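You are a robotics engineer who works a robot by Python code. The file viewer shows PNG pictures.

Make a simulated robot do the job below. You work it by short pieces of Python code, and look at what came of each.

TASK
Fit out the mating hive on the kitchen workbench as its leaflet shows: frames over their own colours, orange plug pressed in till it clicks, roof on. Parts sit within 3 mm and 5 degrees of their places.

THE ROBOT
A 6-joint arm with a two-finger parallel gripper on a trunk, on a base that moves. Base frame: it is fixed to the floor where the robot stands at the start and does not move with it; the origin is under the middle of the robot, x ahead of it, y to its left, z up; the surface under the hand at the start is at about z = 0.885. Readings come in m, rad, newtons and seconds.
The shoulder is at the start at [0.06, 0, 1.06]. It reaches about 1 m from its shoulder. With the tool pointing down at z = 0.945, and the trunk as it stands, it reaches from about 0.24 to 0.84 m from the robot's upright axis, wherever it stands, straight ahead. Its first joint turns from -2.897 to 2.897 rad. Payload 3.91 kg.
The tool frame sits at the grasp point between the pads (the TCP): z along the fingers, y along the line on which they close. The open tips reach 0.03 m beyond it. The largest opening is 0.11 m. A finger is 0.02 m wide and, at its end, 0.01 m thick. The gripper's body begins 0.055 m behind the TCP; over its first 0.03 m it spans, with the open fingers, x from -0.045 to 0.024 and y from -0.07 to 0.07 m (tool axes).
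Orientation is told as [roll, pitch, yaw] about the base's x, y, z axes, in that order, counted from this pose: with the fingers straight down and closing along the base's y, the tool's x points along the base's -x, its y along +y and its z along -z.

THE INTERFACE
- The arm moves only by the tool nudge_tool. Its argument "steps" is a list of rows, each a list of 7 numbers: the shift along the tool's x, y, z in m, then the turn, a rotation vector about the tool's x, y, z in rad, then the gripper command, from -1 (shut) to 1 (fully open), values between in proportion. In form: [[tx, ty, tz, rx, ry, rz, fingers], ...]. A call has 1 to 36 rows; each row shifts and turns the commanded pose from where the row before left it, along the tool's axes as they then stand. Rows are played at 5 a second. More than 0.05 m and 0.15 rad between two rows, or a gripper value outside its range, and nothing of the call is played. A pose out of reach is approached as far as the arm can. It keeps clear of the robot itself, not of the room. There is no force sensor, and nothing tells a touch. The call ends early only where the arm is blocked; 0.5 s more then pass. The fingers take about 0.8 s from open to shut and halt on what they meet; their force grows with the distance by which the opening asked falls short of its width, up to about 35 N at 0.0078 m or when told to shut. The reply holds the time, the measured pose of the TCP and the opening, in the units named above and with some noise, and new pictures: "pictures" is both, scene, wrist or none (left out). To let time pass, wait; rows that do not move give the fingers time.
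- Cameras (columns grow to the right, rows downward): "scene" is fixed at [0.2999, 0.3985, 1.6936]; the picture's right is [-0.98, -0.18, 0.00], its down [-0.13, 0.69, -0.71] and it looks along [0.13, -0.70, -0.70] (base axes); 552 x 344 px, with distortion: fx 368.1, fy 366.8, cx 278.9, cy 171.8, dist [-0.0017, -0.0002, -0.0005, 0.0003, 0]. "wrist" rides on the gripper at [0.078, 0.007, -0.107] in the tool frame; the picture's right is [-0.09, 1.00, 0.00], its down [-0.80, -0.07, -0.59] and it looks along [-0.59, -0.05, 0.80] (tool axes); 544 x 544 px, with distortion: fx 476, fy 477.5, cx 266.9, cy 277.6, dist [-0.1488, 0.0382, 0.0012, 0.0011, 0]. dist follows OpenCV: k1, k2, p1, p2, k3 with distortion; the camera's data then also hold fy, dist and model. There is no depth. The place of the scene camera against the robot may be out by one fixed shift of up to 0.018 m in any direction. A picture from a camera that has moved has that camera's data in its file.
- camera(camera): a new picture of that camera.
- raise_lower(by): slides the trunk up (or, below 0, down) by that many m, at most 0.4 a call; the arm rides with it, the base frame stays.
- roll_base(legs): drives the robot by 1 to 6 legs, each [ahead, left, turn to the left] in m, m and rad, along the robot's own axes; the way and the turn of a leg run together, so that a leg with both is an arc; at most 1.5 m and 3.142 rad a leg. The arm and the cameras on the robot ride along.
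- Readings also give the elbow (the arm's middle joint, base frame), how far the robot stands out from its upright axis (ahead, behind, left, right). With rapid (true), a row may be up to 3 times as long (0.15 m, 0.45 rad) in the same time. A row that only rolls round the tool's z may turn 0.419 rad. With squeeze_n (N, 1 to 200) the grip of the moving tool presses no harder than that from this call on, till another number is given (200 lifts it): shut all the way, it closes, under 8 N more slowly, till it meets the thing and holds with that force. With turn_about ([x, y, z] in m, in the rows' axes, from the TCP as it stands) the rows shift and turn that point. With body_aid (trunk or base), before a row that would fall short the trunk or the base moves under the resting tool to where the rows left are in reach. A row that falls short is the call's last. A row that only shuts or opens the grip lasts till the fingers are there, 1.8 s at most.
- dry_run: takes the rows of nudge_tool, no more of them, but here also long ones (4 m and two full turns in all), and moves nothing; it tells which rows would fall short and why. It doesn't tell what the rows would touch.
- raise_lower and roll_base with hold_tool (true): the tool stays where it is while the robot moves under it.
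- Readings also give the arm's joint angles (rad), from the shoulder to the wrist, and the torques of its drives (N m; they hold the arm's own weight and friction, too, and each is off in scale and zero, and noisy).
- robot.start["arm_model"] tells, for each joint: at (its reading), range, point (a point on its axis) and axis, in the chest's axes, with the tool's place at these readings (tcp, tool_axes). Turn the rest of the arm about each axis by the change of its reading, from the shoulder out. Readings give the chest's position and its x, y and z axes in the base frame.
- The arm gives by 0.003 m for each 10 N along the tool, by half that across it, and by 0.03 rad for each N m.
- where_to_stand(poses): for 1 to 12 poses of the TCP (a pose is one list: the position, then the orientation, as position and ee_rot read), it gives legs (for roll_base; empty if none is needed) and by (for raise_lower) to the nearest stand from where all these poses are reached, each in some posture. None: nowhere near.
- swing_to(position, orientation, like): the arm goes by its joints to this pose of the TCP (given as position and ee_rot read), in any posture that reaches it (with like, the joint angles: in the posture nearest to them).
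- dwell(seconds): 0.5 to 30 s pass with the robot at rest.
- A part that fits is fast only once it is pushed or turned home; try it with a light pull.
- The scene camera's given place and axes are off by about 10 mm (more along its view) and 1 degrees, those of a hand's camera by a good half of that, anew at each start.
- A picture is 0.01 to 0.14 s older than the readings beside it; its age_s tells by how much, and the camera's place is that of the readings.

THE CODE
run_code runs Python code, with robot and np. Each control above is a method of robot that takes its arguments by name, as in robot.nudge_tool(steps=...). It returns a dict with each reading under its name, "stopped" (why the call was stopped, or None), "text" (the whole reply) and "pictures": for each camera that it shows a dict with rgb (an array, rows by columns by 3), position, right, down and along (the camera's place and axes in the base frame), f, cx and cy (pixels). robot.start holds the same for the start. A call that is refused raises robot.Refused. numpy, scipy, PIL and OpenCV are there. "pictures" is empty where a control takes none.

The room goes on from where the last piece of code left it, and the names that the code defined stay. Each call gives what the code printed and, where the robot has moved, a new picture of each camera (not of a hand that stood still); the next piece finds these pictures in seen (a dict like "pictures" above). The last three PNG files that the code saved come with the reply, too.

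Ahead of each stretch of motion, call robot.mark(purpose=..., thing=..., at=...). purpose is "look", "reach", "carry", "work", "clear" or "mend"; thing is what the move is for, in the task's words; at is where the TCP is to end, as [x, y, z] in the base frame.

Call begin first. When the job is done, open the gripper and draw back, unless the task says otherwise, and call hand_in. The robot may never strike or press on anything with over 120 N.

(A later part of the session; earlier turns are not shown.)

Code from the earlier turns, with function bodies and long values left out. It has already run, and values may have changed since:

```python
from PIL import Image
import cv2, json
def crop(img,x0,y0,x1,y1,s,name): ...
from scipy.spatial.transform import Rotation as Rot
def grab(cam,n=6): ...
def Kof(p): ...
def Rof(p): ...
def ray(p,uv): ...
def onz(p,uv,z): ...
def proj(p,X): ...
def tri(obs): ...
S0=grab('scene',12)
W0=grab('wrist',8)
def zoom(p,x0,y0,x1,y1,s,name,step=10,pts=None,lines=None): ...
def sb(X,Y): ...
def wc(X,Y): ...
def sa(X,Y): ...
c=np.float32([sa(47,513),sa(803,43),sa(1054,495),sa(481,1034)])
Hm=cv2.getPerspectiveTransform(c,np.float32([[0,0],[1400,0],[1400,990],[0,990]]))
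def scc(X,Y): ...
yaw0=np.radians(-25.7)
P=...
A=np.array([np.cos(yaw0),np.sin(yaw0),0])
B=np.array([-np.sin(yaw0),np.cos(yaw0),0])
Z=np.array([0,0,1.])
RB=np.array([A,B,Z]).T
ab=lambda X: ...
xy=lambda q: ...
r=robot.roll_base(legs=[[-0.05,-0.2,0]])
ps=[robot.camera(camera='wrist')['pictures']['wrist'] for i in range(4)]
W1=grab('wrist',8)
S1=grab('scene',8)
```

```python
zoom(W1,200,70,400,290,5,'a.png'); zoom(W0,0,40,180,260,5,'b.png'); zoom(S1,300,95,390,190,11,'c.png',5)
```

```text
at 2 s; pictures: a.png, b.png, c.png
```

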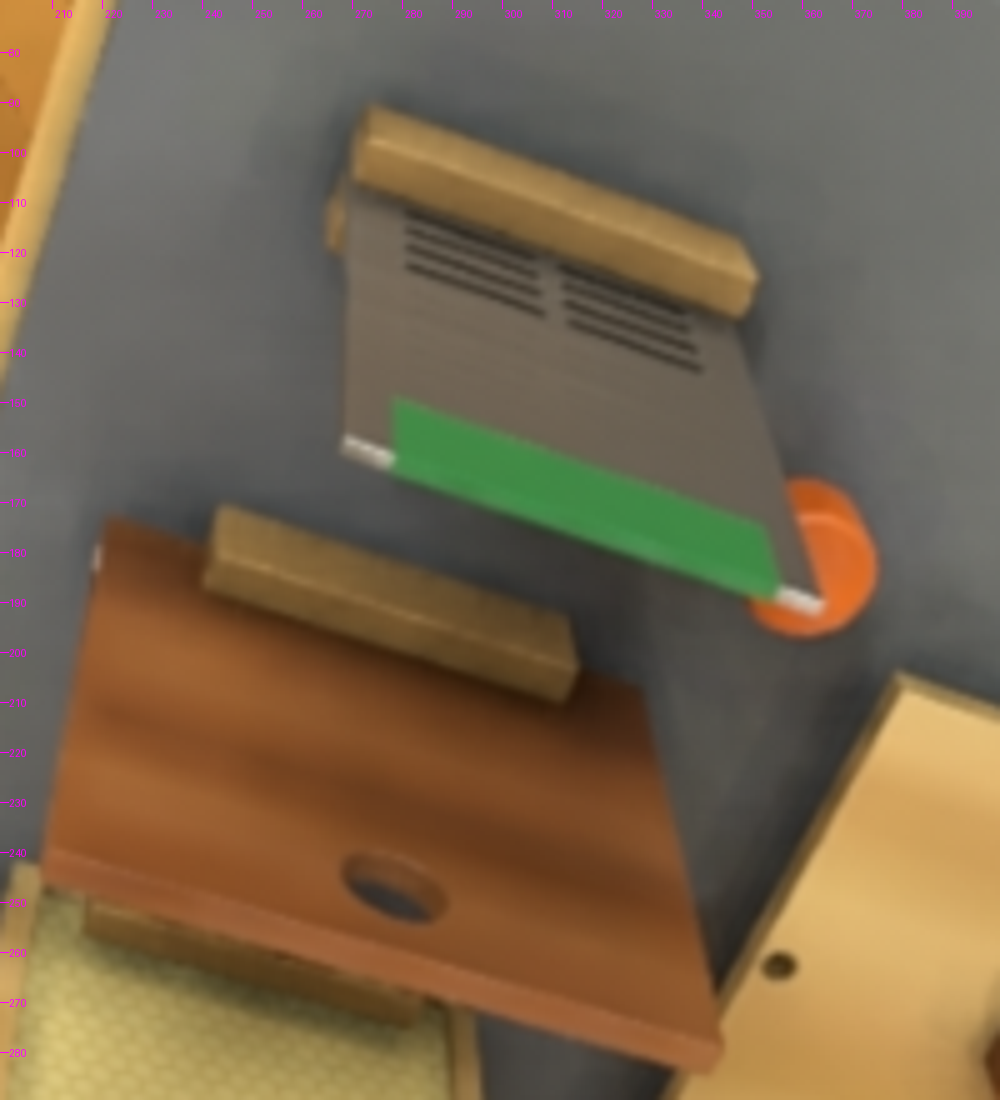

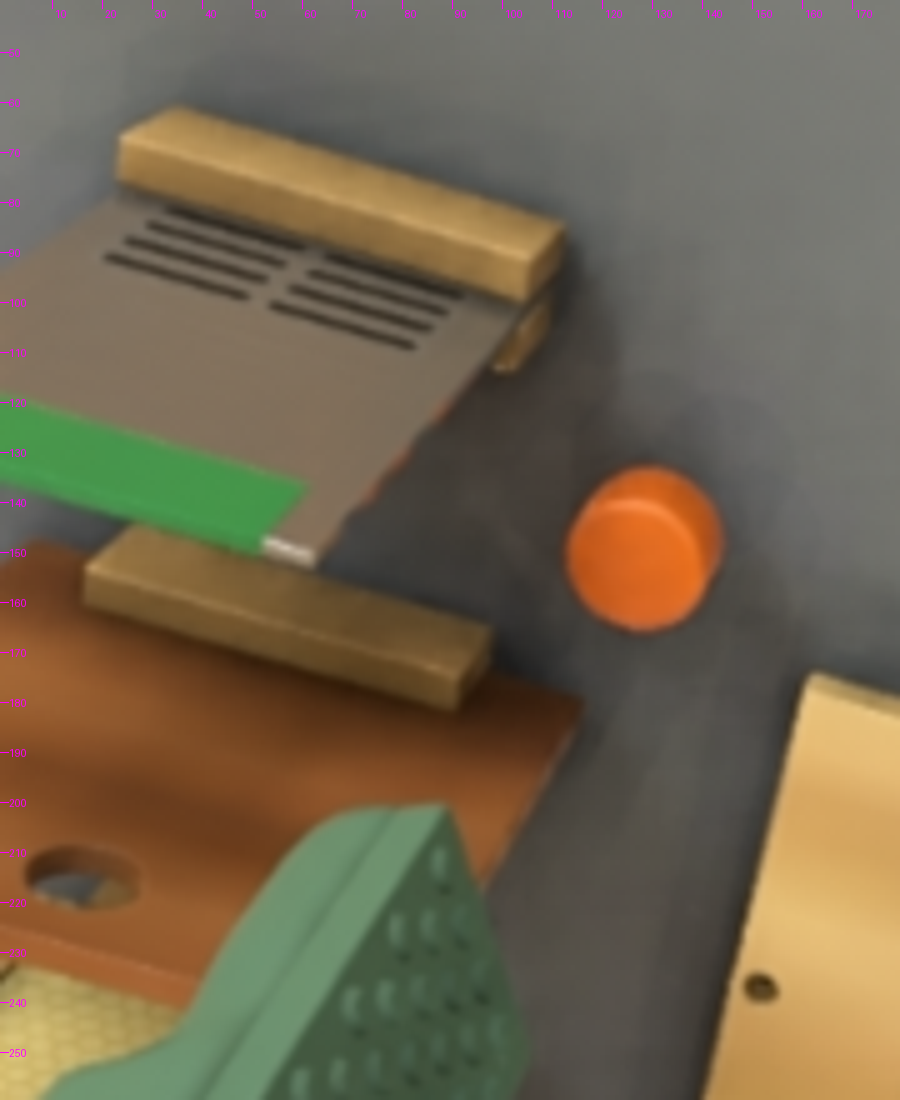

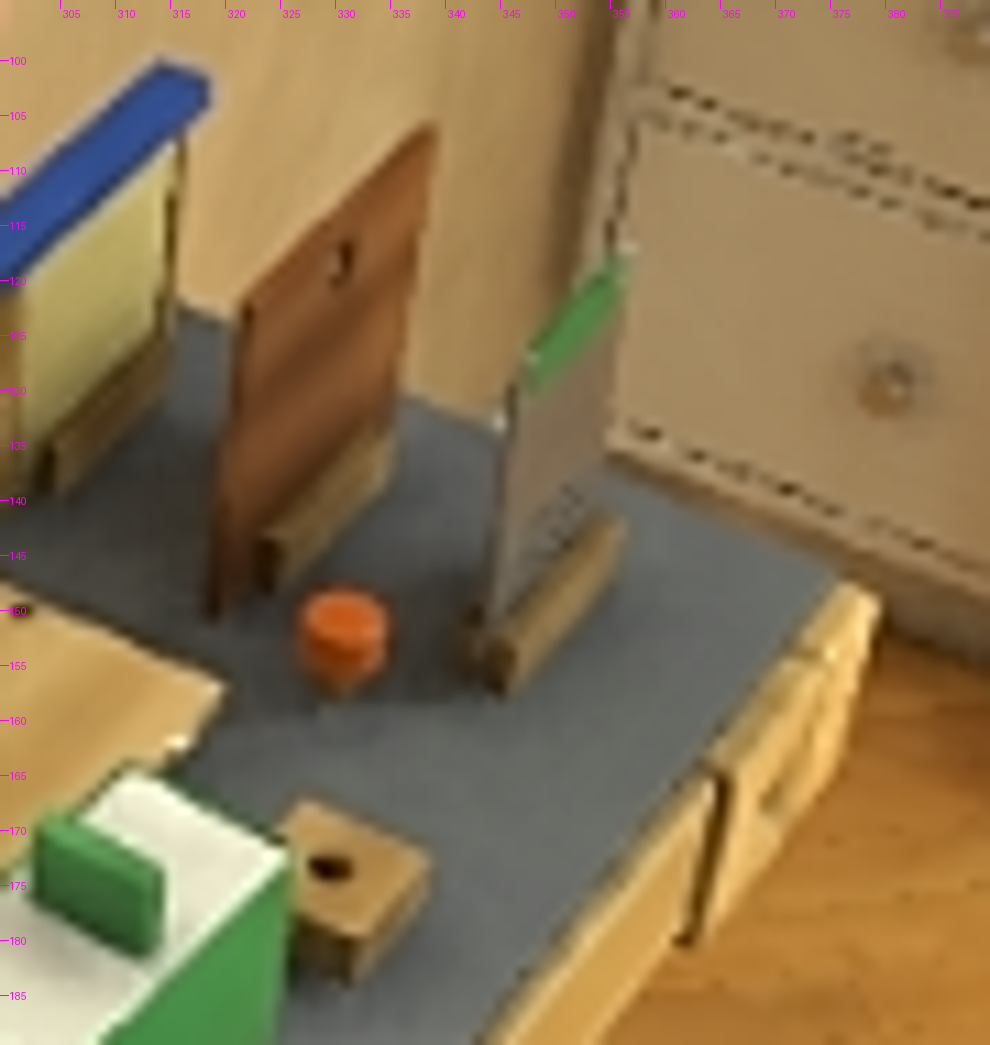

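```python
from scipy.optimize import least_squares
V={'S':S0,'W0':W0,'W1':W1}
OBS={}
def zz(x0,y0,s): return lambda X,Y:(x0+X/s-.5,y0+Y/s-.5)
def add(view,f,**kw):
    for k,v in kw.items(): OBS.setdefault(k,{})[view]=np.array(f(*v))
add('W1',zz(200,70,5),ex_top_p=(822,607),ex_top_m=(343,445),ex_green=(764,524),slotA=(702,371),slotB=(566,321),slotC=(546,314),slotD=(406,264),pin_m=(779,966),cov3=(900,682),rail_p=(758,279),rail_m=(357,143),drail=(579,667),dv_top_p=(718,1061),dv_top_m=(44,864),dv_bot_p=(642,688),plug=(812,573),dvhole=(394,885))
add('W0',zz(0,40,5),ex_top_p=(315,558),ex_green=(308,486),slotA=(415,347),slotB=(270,305),slotC=(249,297),slotD=(105,257),pin_m=(761,988),cov3=(811,682),rail_p=(532,261),rail_m=(121,138),drail=(460,681),dv_bot_p=(585,703),plug=(636,565),dvhole=(80,876))
add('S',zz(300,95,11),ex_top_p=(513,386),ex_top_m=(628,248),dv_top_p=(243,304),dv_top_m=(433,124),plug=(345,613),dvhole=(340,262),dv_bot_p=(219,619),blockhole=(329,867))
add('S',sb,covhole=(459,636),pin_p=(395,700),pin_m=(611,483),cov1=(283,655),cov2=(521,432),cov3=(722,523),mat1=(693,922),fd1=(629,742),fd2=(534,692),fd3=(676,568),fd4=(761,616),roof1=(481,361))
add('W0',wc,covhole=(696,665),pin_p=(812,699),cov1=(765,805),cov2=(324,686),blockhole=(563,316),mat1=(1049,320),fd1=(1056,528),fd2=(978,651),fd3=(712,547),fd4=(785,412),roof1=(270,777),blk1=(636,280),blk2=(494,349))
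add('W1',wc,covhole=(1133,719),cov2=(779,740),blk1=(1178,376),blk2=(1023,416),mat2=(584,15))
add('S',zz(300,95,11),mat2=(843,577))
CAL=np.zeros(12)
def corr(p,cal=None,dv=None):
    cal=CAL if cal is None else cal
    c=cal[6:] if p['f']<400 else cal[:6]
    R=Rof(p); q=dict(p); pos=p['position']+R@c[3:]; R2=R@Rot.from_rotvec(c[:3]).as_matrix()
    if dv is not None:
        pos=pos+dv[3:]; R2=Rot.from_rotvec(dv[:3]).as_matrix()@R2
    q['position']=pos;q['right'],q['down'],q['along']=R2.T; return q
def fproj(pos,R,p,X):
    c=(X-pos)@R; x=c[:,0]/c[:,2];y=c[:,1]/c[:,2];k1,k2,p1,p2,k3=p['dist'];r2=x*x+y*y;g=1+k1*r2+k2*r2*r2
    return np.c_[p['f']*(x*g+2*p1*x*y+p2*(r2+2*x*x))+p['cx'],p['fy']*(y*g+p1*(r2+2*y*y)+2*p2*x*y)+p['cy']]
PT={};DV={};EXTRA=[]
def ba(verbose=True):
    global CAL
    names=[k for k,o in OBS.items() if len(o)>=2]; vs=[v for v in V if any(v in OBS[k] for k in names)]
    X0=np.array([tri([(corr(V[v]),uv) for v,uv in OBS[k].items()])[0] for k in names])
    idx={v:[i for i,k in enumerate(names) if v in OBS[k]] for v in vs}
    uv={v:np.array([OBS[names[i]][v] for i in idx[v]]) for v in vs}
    R0={v:Rof(V[v]) for v in vs}
    def res(x,det=False):
        cal=x[:12];dv=x[12:12+6*len(vs)].reshape(-1,6);X=x[12+6*len(vs):].reshape(-1,3);out=[];D={}
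        for j,v in enumerate(vs):
            p=V[v];c=cal[6:] if p['f']<400 else cal[:6]
            pos=p['position']+R0[v]@c[3:]+dv[j,3:];R=Rot.from_rotvec(dv[j,:3]).as_matrix()@R0[v]@Rot.from_rotvec(c[:3]).as_matrix()
            e=fproj(pos,R,p,X[idx[v]])-uv[v];D[v]=e;out.append(e.ravel()/0.4)
            sg=1e-5 if p['f']<400 else 1
            out.append(dv[j]/(sg*np.array([.001]*3+[.0005]*3)))
        out.append(cal/np.array([.008]*3+[.004]*3+[.015]*3+[.012]*3))
        for f in EXTRA: out.append(np.atleast_1d(f(cal,dict(zip(names,X)))))
        return D if det else np.concatenate(out)
    x0=np.r_[CAL,np.zeros(6*len(vs)),X0.ravel()]
    s=least_squares(res,x0,loss='soft_l1',f_scale=2,x_scale='jac',max_nfev=60)
    CAL=s.x[:12].copy()
    for j,v in enumerate(vs): DV[v]=s.x[12+6*j:18+6*j]
    for k,X in zip(names,s.x[12+6*len(vs):].reshape(-1,3)): PT[k]=X
    cov=np.linalg.inv(s.jac.T@s.jac)
    print('CAL',CAL,'\nsd ',np.sqrt(np.diag(cov))[:12])
    D=res(s.x,True)
    for v in vs:
        print(v,'rms %.2f'%np.sqrt((D[v]**2).mean()),'dv',DV[v],[(names[i],np.round(e,1).tolist()) for i,e in zip(idx[v],D[v]) if np.abs(e).max()>1])
    if verbose:
        for k in names: print(k,ab(PT[k]),list(OBS[k]))
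ba()
```

```text
CAL [-0.0016  0.0026  0.0051  0.0007  0.0003  0.0019 -0.005   0.0089 -0.0027  0.016  -0.0121 -0.0066] 
sd  [0.0071 0.0047 0.0039 0.0039 0.0039 0.004  0.0075 0.0072 0.006  0.008  0.0085 0.0069]
S rms 0.33 dv [ 0.  0. -0. -0. -0.  0.] [('ex_top_p', [0.2, -1.4])]
W0 rms 0.33 dv [-0.      0.0001 -0.0002  0.      0.     -0.0002] [('blk2', [0.1, -1.9])]
W1 rms 0.52 dv [ 0.0001 -0.0001  0.0002 -0.     -0.      0.0002] [('blk2', [-0.1, 3.2])]
ex_top_p [ 0.4361 -0.3711  1.0104] ['W1', 'W0', 'S']
ex_top_m [ 0.4374 -0.4408  1.0106] ['W1', 'S']
ex_green [ 0.4338 -0.3783  0.9945] ['W1', 'W0']
slotA [ 0.4318 -0.3809  0.941 ] ['W1', 'W0']
slotB [ 0.4322 -0.4044  0.9407] ['W1', 'W0']
slotC [ 0.4322 -0.4079  0.9407] ['W1', 'W0']
slotD [ 0.4327 -0.4314  0.9403] ['W1', 'W0']
pin_m [ 0.549  -0.3035  0.9107] ['W1', 'W0', 'S']
cov3 [ 0.4835 -0.3099  0.9085] ['W1', 'W0', 'S']
rail_p [ 0.4216 -0.3713  0.915 ] ['W1', 'W0']
rail_m [ 0.4243 -0.4423  0.9118] ['W1', 'W0']
drail [ 0.4999 -0.3701  0.9154] ['W1', 'W0']
dv_top_p [ 0.5114 -0.3508  1.0112] ['W1', 'S']
dv_top_m [ 0.5119 -0.4593  1.0126] ['W1', 'S']
dv_bot_p [ 0.5086 -0.3507  0.8946] ['W1', 'W0', 'S']
plug [ 0.4633 -0.3423  0.9255] ['W1', 'W0', 'S']
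dvhole [ 0.5085 -0.4056  0.9947] ['W1', 'W0', 'S']
blockhole [ 0.4198 -0.2611  0.9129] ['S', 'W0']
covhole [ 0.5472 -0.159   0.9104] ['S', 'W0', 'W1']
pin_p [ 0.546  -0.1042  0.911 ] ['S', 'W0']
cov1 [ 0.612  -0.097   0.9099] ['S', 'W0']
cov2 [ 0.6142 -0.3084  0.9106] ['S', 'W0', 'W1']
mat1 [ 0.3625 -0.088   0.8917] ['S', 'W0']
fd1 [ 0.4051 -0.0918  0.9834] ['S', 'W0']
fd2 [ 0.4573 -0.0917  0.9843] ['S', 'W0']
fd3 [ 0.4498 -0.1963  0.9872] ['S', 'W0']
fd4 [ 0.3995 -0.1931  0.9851] ['S', 'W0']
roof1 [ 0.6495 -0.3199  0.9377] ['S', 'W0']
blk1 [ 0.3992 -0.2413  0.9132] ['W0', 'W1']
blk2 [ 0.4426 -0.2809  0.9016] ['W0', 'W1']
mat2 [ 0.3683 -0.487   0.8891] ['W1', 'S']
at 2 s; pictures: none, as the robot has not moved
```

```python
for p in (W1,seen['wrist'],robot.camera(camera='wrist')['pictures']['wrist']): print(p['position'],p['along'],p['right'])
print(robot.camera(camera='wrist').keys())
R0=np.diag([-1.,1,-1])
def Rrpy(r): return Rot.from_euler('xyz',r).as_matrix()@R0
def Ryaw(deg,pitch=0,roll=0):   # yaw relative to the bench frame
    return Rrpy([np.radians(roll),np.radians(pitch),yaw0+np.radians(deg)])
def gcmd(w): return float(np.clip(w/0.11*2-1,-1,1))
CMD={'p':np.array([0.1583,-0.5859,1.199]),'R':Rrpy([0.001,0,0]),'g':1.0}
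from scipy.interpolate import PchipInterpolator
def plan(wps,v=0.2,w=0.65,nmin=3,blend=0.03,g=None,gspan=(0,1),rspan=(0,1),R=None):
    """wps: bench-frame points; corners are rounded; the turn to R and the grip change run on the way"""
    P=[CMD['p']]+[xy(q) for q in wps]
    pts=[P[0]]
    for i in range(1,len(P)-1):
        d0=P[i]-P[i-1];d1=P[i+1]-P[i];l0=np.linalg.norm(d0);l1=np.linalg.norm(d1)
        r=min(blend,l0*(1 if i==1 else .5),l1*(1 if i==len(P)-2 else .5))
        a=P[i]-d0/l0*r;b=P[i]+d1/l1*r
        for t in np.linspace(0,1,12): pts.append((1-t)**2*a+2*t*(1-t)*P[i]+t*t*b)
    pts.append(P[-1]);pts=np.array(pts)
    s=np.r_[0,np.cumsum(np.linalg.norm(np.diff(pts,axis=0),axis=1))];L=s[-1]
    R=CMD['R'] if R is None else R
    rv=Rot.from_matrix(CMD['R'].T@R).as_rotvec()
    g=CMD['g'] if g is None else g
    for n in range(nmin,200):
        t=(np.arange(n)+.5)/n; ramp=min(.5,3.0/n)
        sp=np.minimum(1,np.minimum(t,1-t)/ramp); u=np.r_[0,np.cumsum(sp)]/sp.sum()
        ur=np.clip((u-rspan[0])/(rspan[1]-rspan[0]),0,1)
        if np.diff(u).max()*L<=v*.2 and np.diff(ur).max()*np.linalg.norm(rv)<=w*.2: break
    ug=np.clip((u-gspan[0])/(gspan[1]-gspan[0]),0,1)
    poses=[(np.array([np.interp(ui*L,s,pts[:,k]) for k in range(3)]),CMD['R']@Rot.from_rotvec(rv*uri).as_matrix(),CMD['g']+(g-CMD['g'])*ugi) for ui,uri,ugi in zip(u[1:],ur[1:],ug[1:])]
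    return poses
def rows_of(poses):
    p,R=CMD['p'],CMD['R'];rows=[]
    for q,Q,g in poses:
        rows.append([*map(float,R.T@(q-p)),*map(float,Rot.from_matrix(R.T@Q).as_rotvec()),float(np.clip(g,-1,1))]);p,R=q,Q
    return rows
LAST={}
def report(r):
    global LAST
    LAST=r
    Rm=Rrpy(r['ee_rot']);e=np.array(r['position'])-CMD['p']
    print('t',r['time'],'stopped',r['stopped'],'tcp(ab)',ab(r['position']),'err mm',ab(e)*1000,'rot err',ab(Rot.from_matrix(Rm@CMD['R'].T).as_rotvec()),'w',r['gripper_width'])
    print('  q',r['joint angles'],'tau',r['joint torques'],'trunk',r['trunk travel left (down, up)'])
def play(poses,**kw):
    for i in range(0,len(poses),36):
        ch=poses[i:i+36]
        r=robot.nudge_tool(steps=rows_of(ch),**kw)
        CMD['p'],CMD['R'],CMD['g']=ch[-1]
        report(r)
        if r['stopped']: print(r['text']);break
    return r
def dry(poses): print(len(poses),robot.dry_run(steps=rows_of(poses[:36]))['text'])
ps=plan([[0.437,-0.406,1.085]],R=Ryaw(-90),g=gcmd(0.04),w=0.72)
dry(ps)
```

```text
[ 0.0802 -0.5793  1.3064] [ 0.5921 -0.0511 -0.8043] [0.0887 0.996  0.002 ]
[ 0.0802 -0.5793  1.3064] [ 0.5921 -0.0511 -0.8043] [0.0887 0.996  0.002 ]
[ 0.0802 -0.5793  1.3064] [ 0.5921 -0.0511 -0.8043] [0.0887 0.996  0.002 ]
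dict_keys(['stopped', 'text', 'taken', 'pictures'])
18 every row is in reach
at 2 s; pictures: scene, wrist
```

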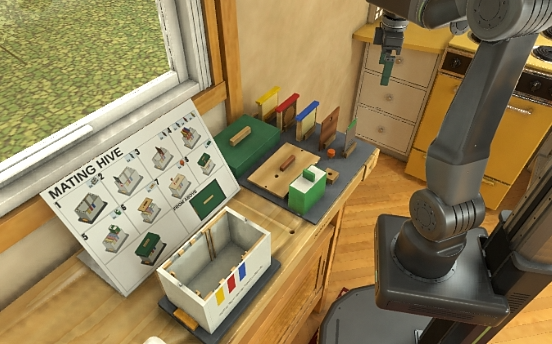

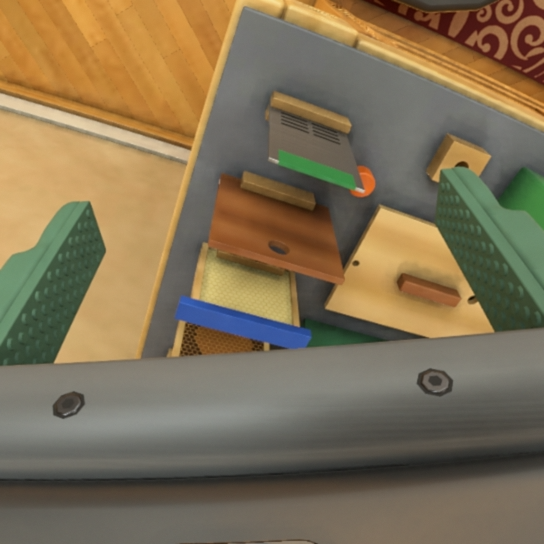

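```python
robot.mark(purpose='reach',thing='entrance slide (leaflet step 2)',at=xy([0.437,-0.406,1.085]).tolist())
r=play(ps)
V['W2']=W2=grab('wrist',6); S2=grab('scene',6)
print(W2['position']-np.array(r['position']), Rrpy(r['ee_rot']).T@(W2['position']-np.array(r['position'])))
pts=[proj(corr(W2),PT[k]) for k in PT]
zoom(W2,0,0,544,380,2.4,'a.png',20,pts=pts)
```

```text
t 6.7 stopped None tcp(ab) [ 0.4363 -0.4042  1.084 ] err mm [-0.6684  1.8383 -1.    ] rot err [0.007  0.005  0.0024] w 0.0402
  q [0.885, 0.344, 0.0, 1.644, 0.003, 1.159, 1.133] tau [-0.12, -14.4, 1.03, -7.9, -1.11, 0.07, -0.02] trunk [-0.475, 0.065]
[0.0397 0.0657 0.1094] [ 0.0772  0.0069 -0.1089]
at 7 s; pictures: scene, wrist, a.png
```

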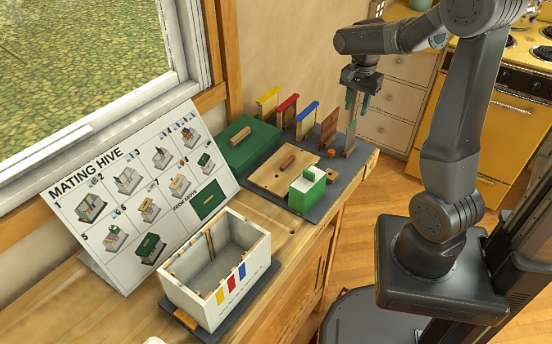

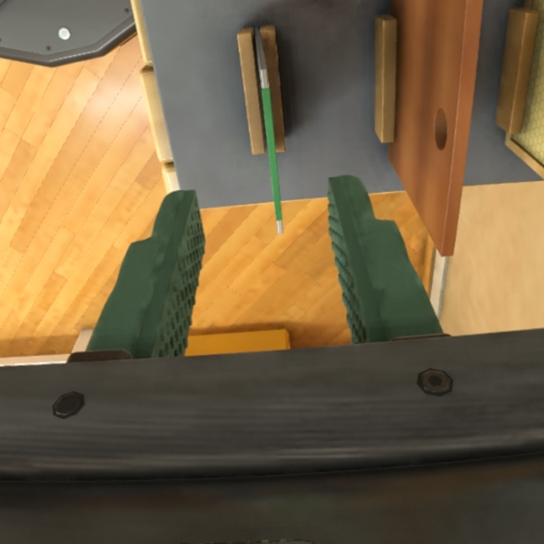

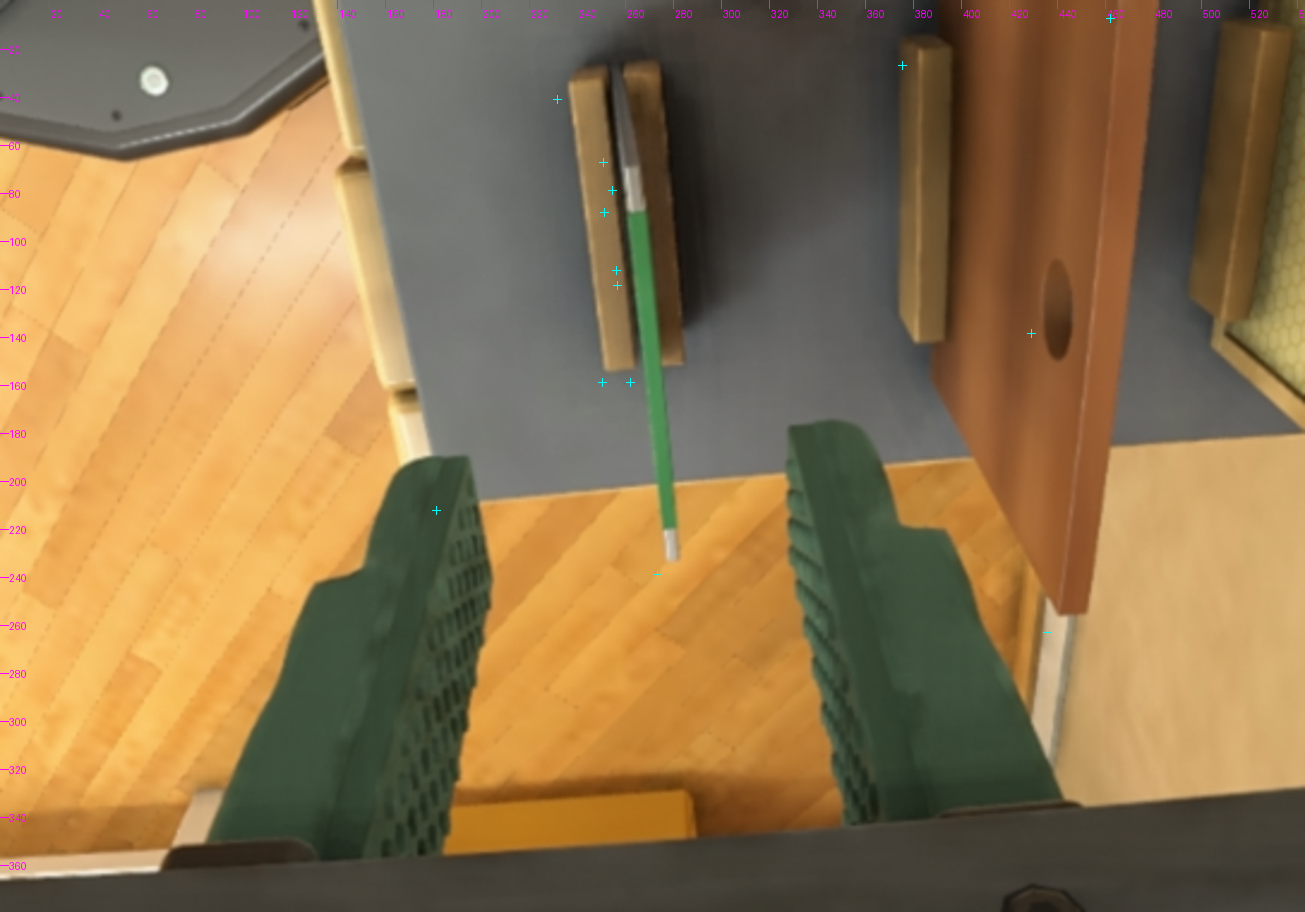

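```python
add('W2',wc,ex_top_p=(632,167),ex_top_m=(673,561),rail_p=(569,82),rail_m=(605,371),dv_top_m=(1074,614),dvhole=(1057,309),drail=(917,48))
OBS['blk2'].pop('W1')
# nominal mount (tool frame), averaged from readings
Rtc=np.mean([Rrpy(rr).T@Rof(p) for rr,p in (([0.001,0,0],W0),([0.001,0,0],W1),(r['ee_rot'],W2))],0)
u_,s_,v_=np.linalg.svd(Rtc);Rtc=u_@v_; print(Rtc.T)
ttc=np.array([0.078,0.0068,-0.1078])
MOUNTS=[Rrpy([0.001,0,0]).T@(W0['position']-[0.2084,-0.3863,1.1988]),Rrpy([0.001,0,0]).T@(W1['position']-[0.1582,-0.5857,1.1991]),Rrpy(r['ee_rot']).T@(W2['position']-np.array(r['position']))]
print(MOUNTS)
def toolcam(cal=None):
    q=dict(W0);q['position']=ttc;q['right'],q['down'],q['along']=Rtc.T;return corr(q,cal)
tc=toolcam()
for nm,uv,y in (('Ln',wc(213,483),-.055),('Lf',wc(253,603),-.055),('Rn',wc(1058,406),.055),('Rf',wc(1044,540),.055),('Ln',wc(469,456),-.02),('Lf',wc(492,580),-.02),('Rn',wc(789,425),.02)):
    print(nm,y,onz(tc,uv,0.03))
ba()
tc=toolcam()
for nm,uv,y in (('Ln',wc(213,483),-.055),('Lf',wc(253,603),-.055),('Rn',wc(1058,406),.055),('Rf',wc(1044,540),.055),('Ln',wc(469,456),-.02),('Lf',wc(492,580),-.02),('Rn',wc(789,425),.02)):
    print(nm,y,onz(tc,uv,0.03))
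```

```text
[[-0.089   0.996  -0.0008]
 [-0.8006 -0.0721 -0.5948]
 [-0.5925 -0.0523  0.8038]]
[array([ 0.0788,  0.0066, -0.1085]), array([ 0.078 ,  0.0065, -0.1073]), array([ 0.0772,  0.0069, -0.1089])]
Ln -0.055 [ 0.0122 -0.0561  0.03  ]
Lf -0.055 [-0.0074 -0.0561  0.03  ]
Rn 0.055 [0.0126 0.0569 0.03  ]
Rf 0.055 [-0.0077  0.0571  0.03  ]
Ln -0.02 [ 0.0123 -0.0205  0.03  ]
Lf -0.02 [-0.0071 -0.0207  0.03  ]
Rn 0.02 [0.0127 0.0215 0.03  ]
CAL [ 0.0011  0.0054  0.0065 -0.0006  0.0032  0.0044 -0.0092  0.0091 -0.0047  0.0145 -0.0183 -0.0021] 
sd  [0.0022 0.0028 0.0032 0.0007 0.0028 0.0037 0.0068 0.0059 0.0043 0.0071 0.0084 0.0063]
S rms 0.34 dv [ 0.  0. -0. -0. -0.  0.] [('ex_top_p', [0.3, -1.4])]
W0 rms 0.22 dv [-0.0004 -0.     -0.0004 -0.     -0.0002  0.0001] []
W1 rms 0.35 dv [ 0.0004 -0.0001  0.0005  0.0001  0.0002  0.0005] [('rail_m', [1.5, -0.8])]
W2 rms 0.28 dv [ 0.     -0.0002 -0.0001 -0.      0.     -0.0007] []
ex_top_p [ 0.4385 -0.3705  1.0115] ['W1', 'W0', 'S', 'W2']
ex_top_m [ 0.4395 -0.44    1.012 ] ['W1', 'S', 'W2']
ex_green [ 0.4363 -0.3775  0.9952] ['W1', 'W0']
slotA [ 0.4341 -0.38    0.942 ] ['W1', 'W0']
slotB [ 0.4346 -0.4035  0.9416] ['W1', 'W0']
slotC [ 0.4345 -0.4069  0.9416] ['W1', 'W0']
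slotD [ 0.4351 -0.4303  0.9411] ['W1', 'W0']
pin_m [ 0.5506 -0.3028  0.9117] ['W1', 'W0', 'S']
cov3 [ 0.4854 -0.3092  0.9097] ['W1', 'W0', 'S']
rail_p [ 0.424  -0.3705  0.9158] ['W1', 'W0', 'W2']
rail_m [ 0.4253 -0.4404  0.9153] ['W1', 'W0', 'W2']
drail [ 0.5019 -0.3692  0.9164] ['W1', 'W0', 'W2']
dv_top_p [ 0.5136 -0.3501  1.0118] ['W1', 'S']
dv_top_m [ 0.5152 -0.4582  1.0121] ['W1', 'S', 'W2']
dv_bot_p [ 0.5104 -0.3498  0.8957] ['W1', 'W0', 'S']
plug [ 0.4654 -0.3415  0.9266] ['W1', 'W0', 'S']
dvhole [ 0.5116 -0.4044  0.9939] ['W1', 'W0', 'S', 'W2']
blockhole [ 0.422  -0.2607  0.9145] ['S', 'W0']
covhole [ 0.5486 -0.159   0.9119] ['S', 'W0', 'W1']
pin_p [ 0.5475 -0.1044  0.9123] ['S', 'W0']
cov1 [ 0.6134 -0.0972  0.911 ] ['S', 'W0']
cov2 [ 0.6155 -0.3076  0.9114] ['S', 'W0', 'W1']
mat1 [ 0.3648 -0.0885  0.894 ] ['S', 'W0']
fd1 [ 0.4075 -0.0924  0.9851] ['S', 'W0']
fd2 [ 0.4594 -0.0922  0.9858] ['S', 'W0']
fd3 [ 0.4521 -0.1964  0.9884] ['S', 'W0']
fd4 [ 0.402  -0.1932  0.9866] ['S', 'W0']
roof1 [ 0.651  -0.3192  0.9379] ['S', 'W0']
blk1 [ 0.4014 -0.241   0.915 ] ['W0', 'W1']
mat2 [ 0.3706 -0.4857  0.8904] ['W1', 'S']
Ln -0.055 [ 0.009  -0.0571  0.03  ]
Lf -0.055 [-0.0104 -0.057   0.03  ]
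Rn 0.055 [0.0094 0.0556 0.03  ]
Rf 0.055 [-0.0109  0.0558  0.03  ]
Ln -0.02 [ 0.0091 -0.0217  0.03  ]
Lf -0.02 [-0.0102 -0.0218  0.03  ]
Rn 0.02 [0.0095 0.0203 0.03  ]
at 7 s; pictures: none, as the robot has not moved
```

```python
FT=[wc(213,483),wc(253,603),wc(1058,406),wc(1044,540),wc(469,456),wc(492,580),wc(789,425)]
def fingers(cal,P):
    q=onz(toolcam(cal),FT,0.03)
    return [(q[0,1]+q[1,1]+q[2,1]+q[3,1])/4/0.0004,(q[4,1]+q[6,1])/2/0.0004,(q[0,0]+q[1,0]+q[2,0]+q[3,0])/4/0.001,((q[2,1]-q[0,1])-(q[6,1]-q[4,1])-0.0701)/0.0005]
EXTRA[:]=[fingers]
ba(False)
Sc=corr(S0); s7=zz(140,190,7)
for z in (1.01,1.02,1.03):
    P=ab(onz(Sc,[s7(113,560),s7(603,110),s7(917,298),s7(445,815)],z)); print(z,P,np.linalg.norm(P-np.roll(P,1,0),axis=1))
    q=ab(onz(Sc,[s7(285,668),s7(741,215)],z));print('pins',q,np.linalg.norm(q[0]-q[1]))
print('bottom',ab(onz(Sc,[s7(500,1010),s7(918,520)],0.893)))
for z in (0.98,0.99,1.0,1.01): print('rails',ab(onz(Sc,[s7(225,585),s7(402,718)],z)))
print(ab(onz(corr(W2,dv=DV['W2']),[wc(607,82),wc(625,75),wc(634,369),wc(683,364),wc(660,72)],0.9155)))
for k in ('ex_top_p','ex_top_m'): print(ab(PT[k]))
zoom(S0,150,255,220,320,14,'a.png',5)
```

```text
CAL [ 0.0005  0.0047  0.0063 -0.      0.0023  0.0053 -0.0089  0.0087 -0.0044  0.0144 -0.0167 -0.0025] 
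sd  [0.0022 0.0027 0.0031 0.0005 0.0007 0.0009 0.0067 0.0058 0.0043 0.007  0.0079 0.0058]
S rms 0.34 dv [ 0.  0. -0. -0. -0.  0.] [('ex_top_p', [0.3, -1.4])]
W0 rms 0.23 dv [-0.0005 -0.0001 -0.0004  0.0001 -0.0003  0.0001] []
W1 rms 0.36 dv [ 0.0002 -0.0001  0.0004  0.0001  0.      0.0005] [('rail_m', [1.6, -0.8])]
W2 rms 0.28 dv [ 0.0002 -0.0002 -0.0002 -0.0002  0.0002 -0.0007] []
1.01 [[0.5322 0.2955 1.01  ]
 [0.5311 0.076  1.01  ]
 [0.3945 0.0753 1.01  ]
 [0.3955 0.2946 1.01  ]] [0.1367 0.2195 0.1366 0.2193]
pins [[0.4645 0.2897 1.01  ]
 [0.4629 0.083  1.01  ]] 0.20665815614939936
1.02 [[0.5259 0.2981 1.02  ]
 [0.5248 0.0817 1.02  ]
 [0.3902 0.081  1.02  ]
 [0.3911 0.2971 1.02  ]] [0.1348 0.2164 0.1347 0.2161]
pins [[0.4591 0.2923 1.02  ]
 [0.4575 0.0886 1.02  ]] 0.20369421079001043
1.03 [[0.5196 0.3006 1.03  ]
 [0.5185 0.0874 1.03  ]
 [0.3858 0.0867 1.03  ]
 [0.3868 0.2997 1.03  ]] [0.1328 0.2132 0.1327 0.213 ]
pins [[0.4538 0.2949 1.03  ]
 [0.4522 0.0942 1.03  ]] 0.20073026543062158
bottom [[0.3887 0.3002 0.893 ]
 [0.3872 0.0858 0.893 ]]
rails [[0.5163 0.2732 0.98  ]
 [0.4402 0.2725 0.98  ]]
rails [[0.5105 0.2759 0.99  ]
 [0.4354 0.2753 0.99  ]]
rails [[0.5046 0.2787 1.    ]
 [0.4306 0.278  1.    ]]
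rails [[0.4988 0.2814 1.01  ]
 [0.4258 0.2808 1.01  ]]
[[ 0.4327 -0.371   0.9155]
 [ 0.4369 -0.3699  0.9155]
 [ 0.4324 -0.4397  0.9155]
 [ 0.4448 -0.4395  0.9155]
 [ 0.4447 -0.37    0.9155]]
[ 0.4387 -0.3703  1.01  ]
[ 0.4397 -0.4398  1.0106]
at 7 s; pictures: a.png
```

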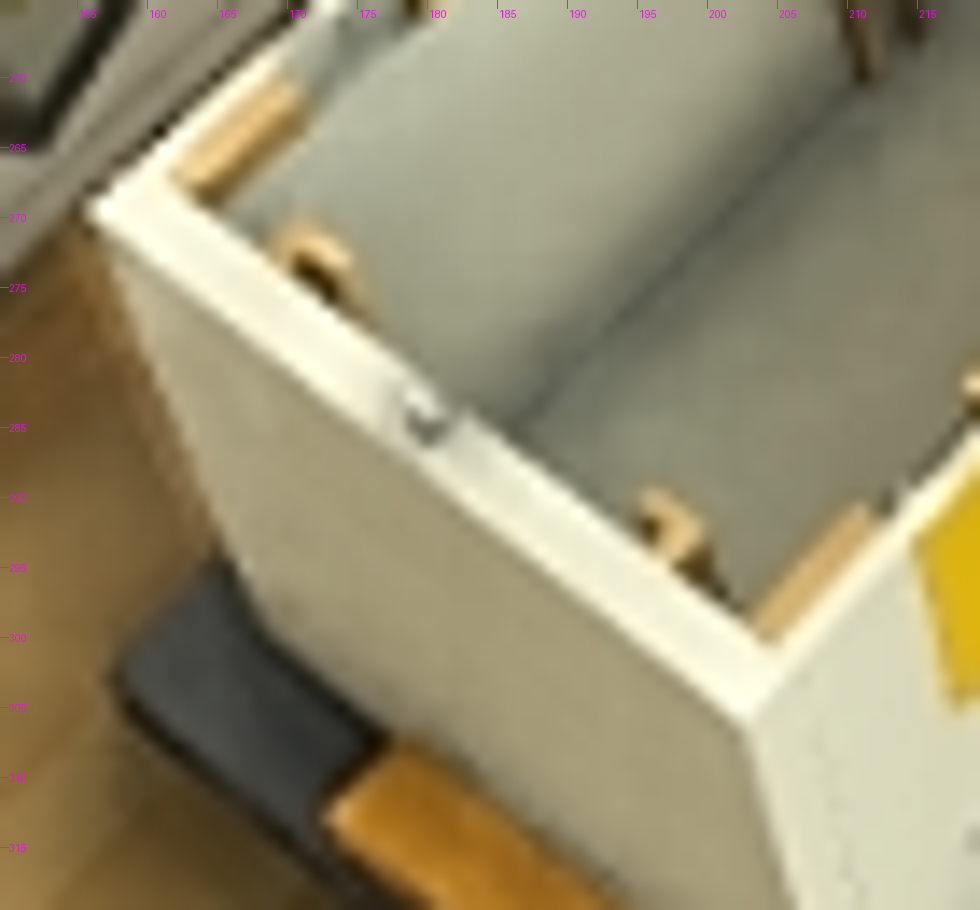

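```python
def grip(g,**kw): return play([(CMD['p'].copy(),CMD['R'].copy(),g)],**kw)
tgt=[0.436,-0.4055,1.029]
robot.mark(purpose='reach',thing='entrance slide (leaflet step 2)',at=xy(tgt).tolist())
ps=plan([tgt],v=0.08,g=gcmd(0.024),R=Ryaw(-89.6))
ps.append((ps[-1][0],ps[-1][1],-1.0))
r=play(ps)
V['W3']=W3=grab('wrist',6); S3=grab('scene',6)
zoom(W3,140,0,440,380,2.6,'a.png',20); zoom(S3,300,70,400,170,8,'b.png')
```

```text
t 8.8 stopped None tcp(ab) [ 0.4339 -0.4035  1.0285] err mm [-2.0743  1.9561 -0.5   ] rot err [0.004  0.006  0.0014] w 0.0014
  q [0.881, 0.422, 0.0, 1.726, 0.002, 0.998, 1.127] tau [0.41, -15.0, 1.02, -7.09, -0.99, 0.03, -0.03] trunk [-0.475, 0.065]
at 9 s; pictures: scene, wrist, a.png, b.png
```

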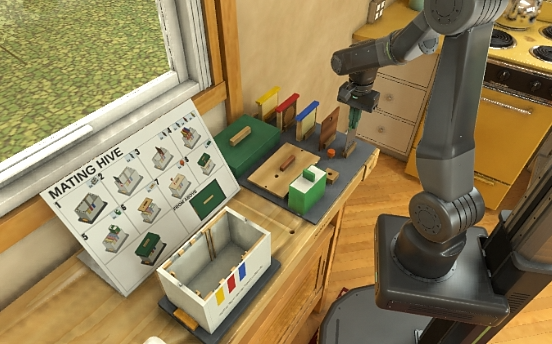

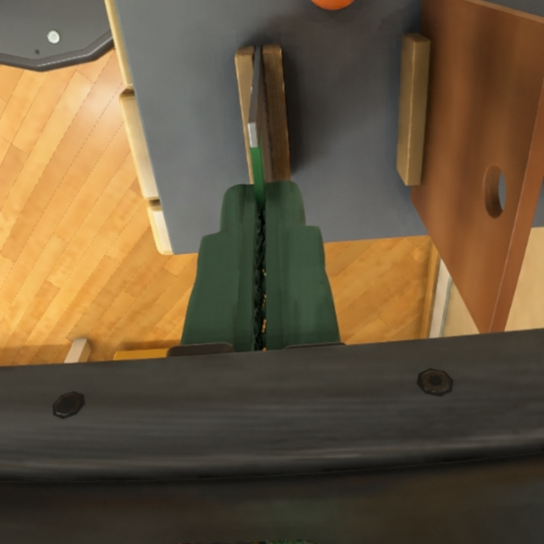

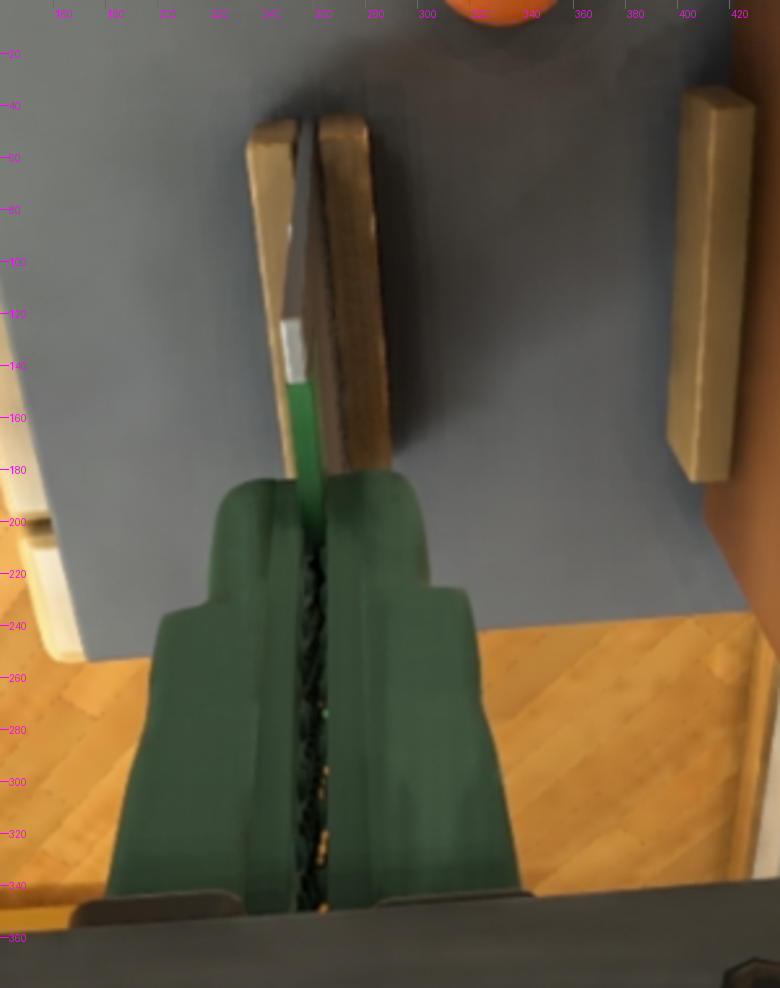

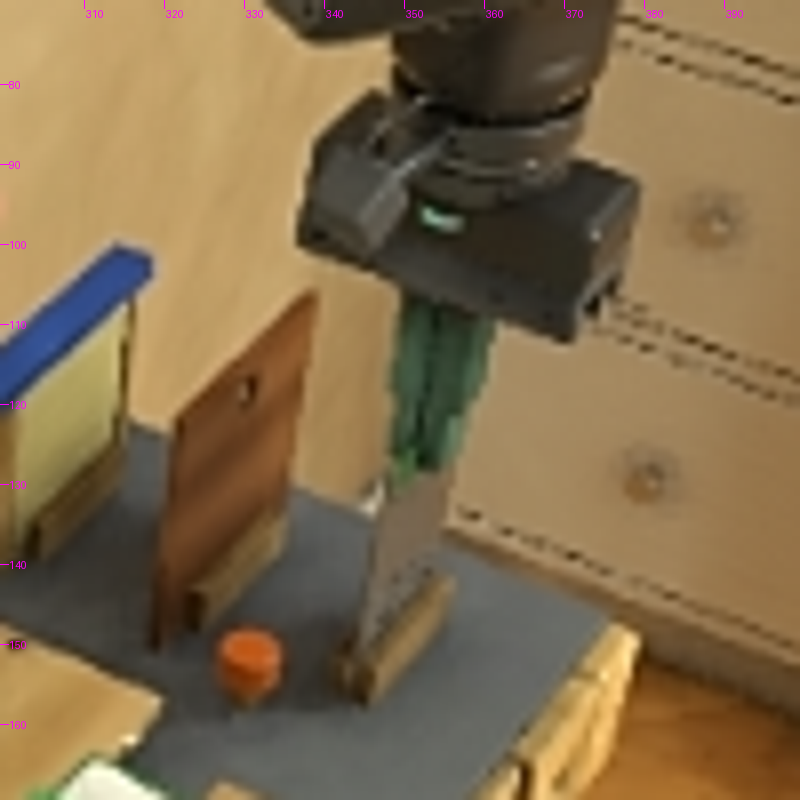

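```python
tgt=[0.41,0.17,1.215]
robot.mark(purpose='carry',thing='entrance slide (leaflet step 2)',at=xy(tgt).tolist())
ps=plan([[0.436,-0.4055,1.16],[0.43,-0.25,1.215],tgt],v=0.21,R=Ryaw(0),rspan=(0.15,0.95),blend=0.07)
dry(ps)
r=play(ps)
V['W4']=W4=grab('wrist',8); S4=grab('scene',6)
zoom(W4,0,0,544,380,2.4,'a.png',20)
```

```text
20 every row is in reach
t 14.0 stopped None tcp(ab) [0.4086 0.172  1.2153] err mm [-1.3759  2.0203  0.3   ] rot err [0.004  0.001  0.0035] w 0.0012
  q [-0.524, 0.354, 0.0, 1.241, 0.003, 1.541, 0.967] tau [1.01, -16.13, 1.07, -9.89, -1.21, 0.1, -0.13] trunk [-0.475, 0.065]
at 14 s; pictures: scene, wrist, a.png
```

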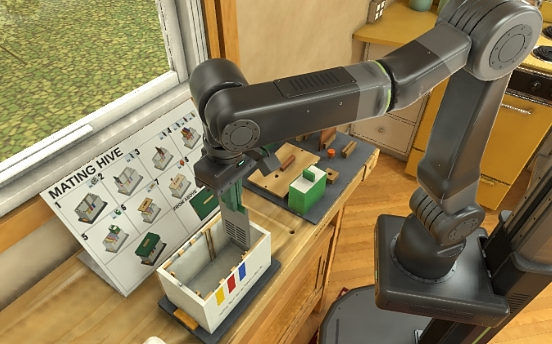

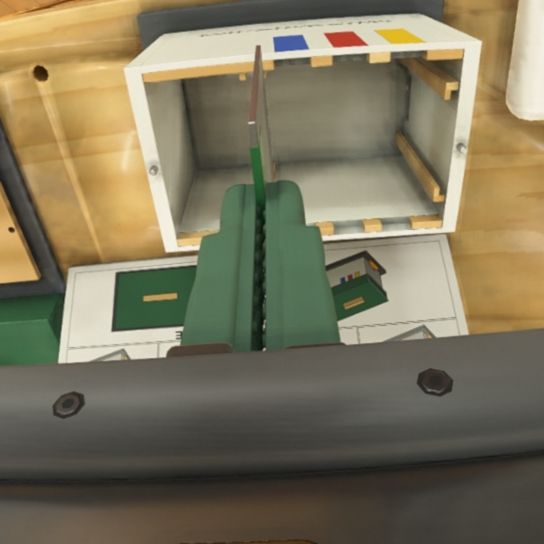

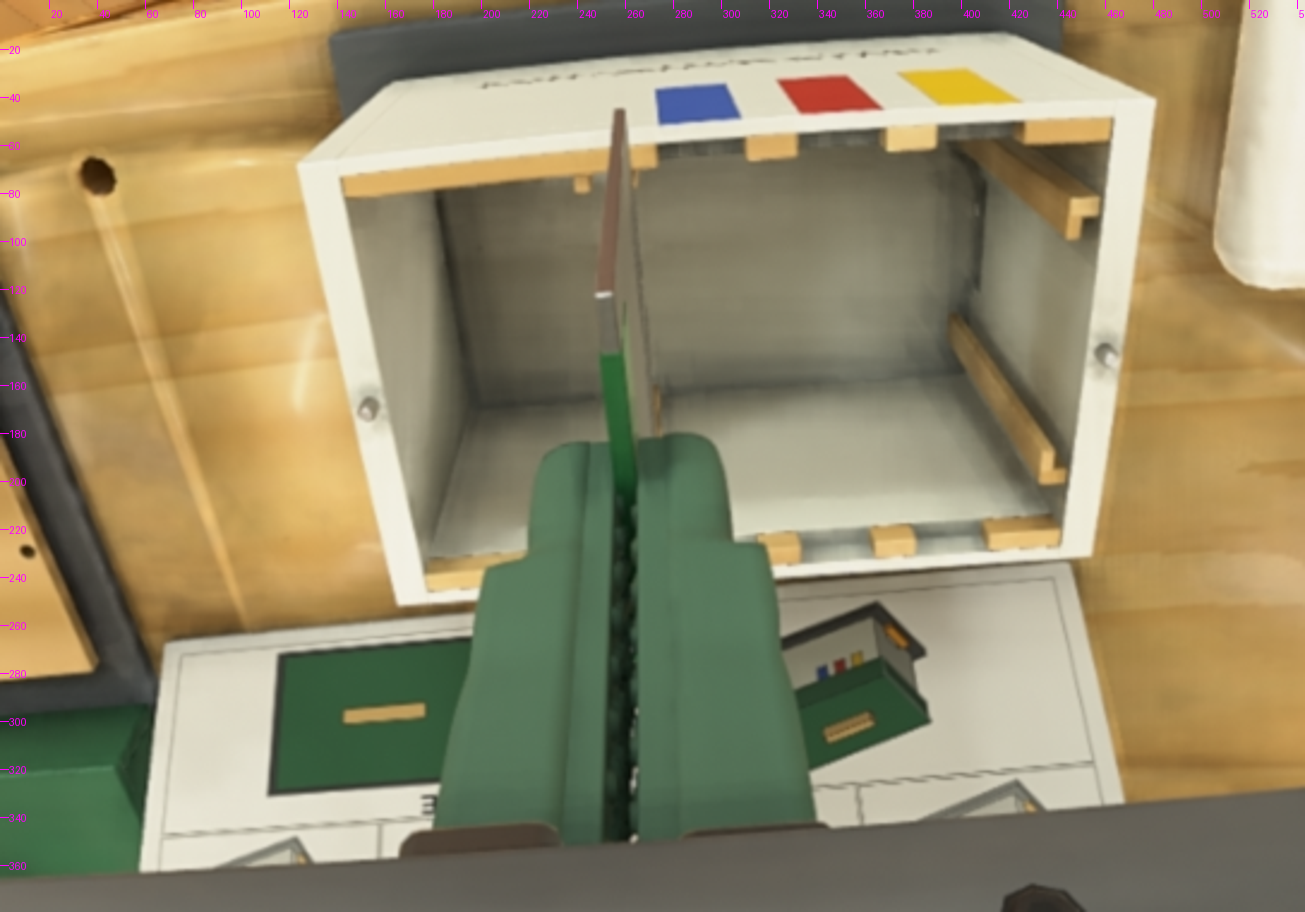

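```python
zoom(W4,360,20,500,250,6,'a.png'); zoom(W4,110,20,290,260,5,'b.png'); zoom(S4,205,170,275,270,10,'c.png',5)
```

```text
at 14 s; pictures: a.png, b.png, c.png
```

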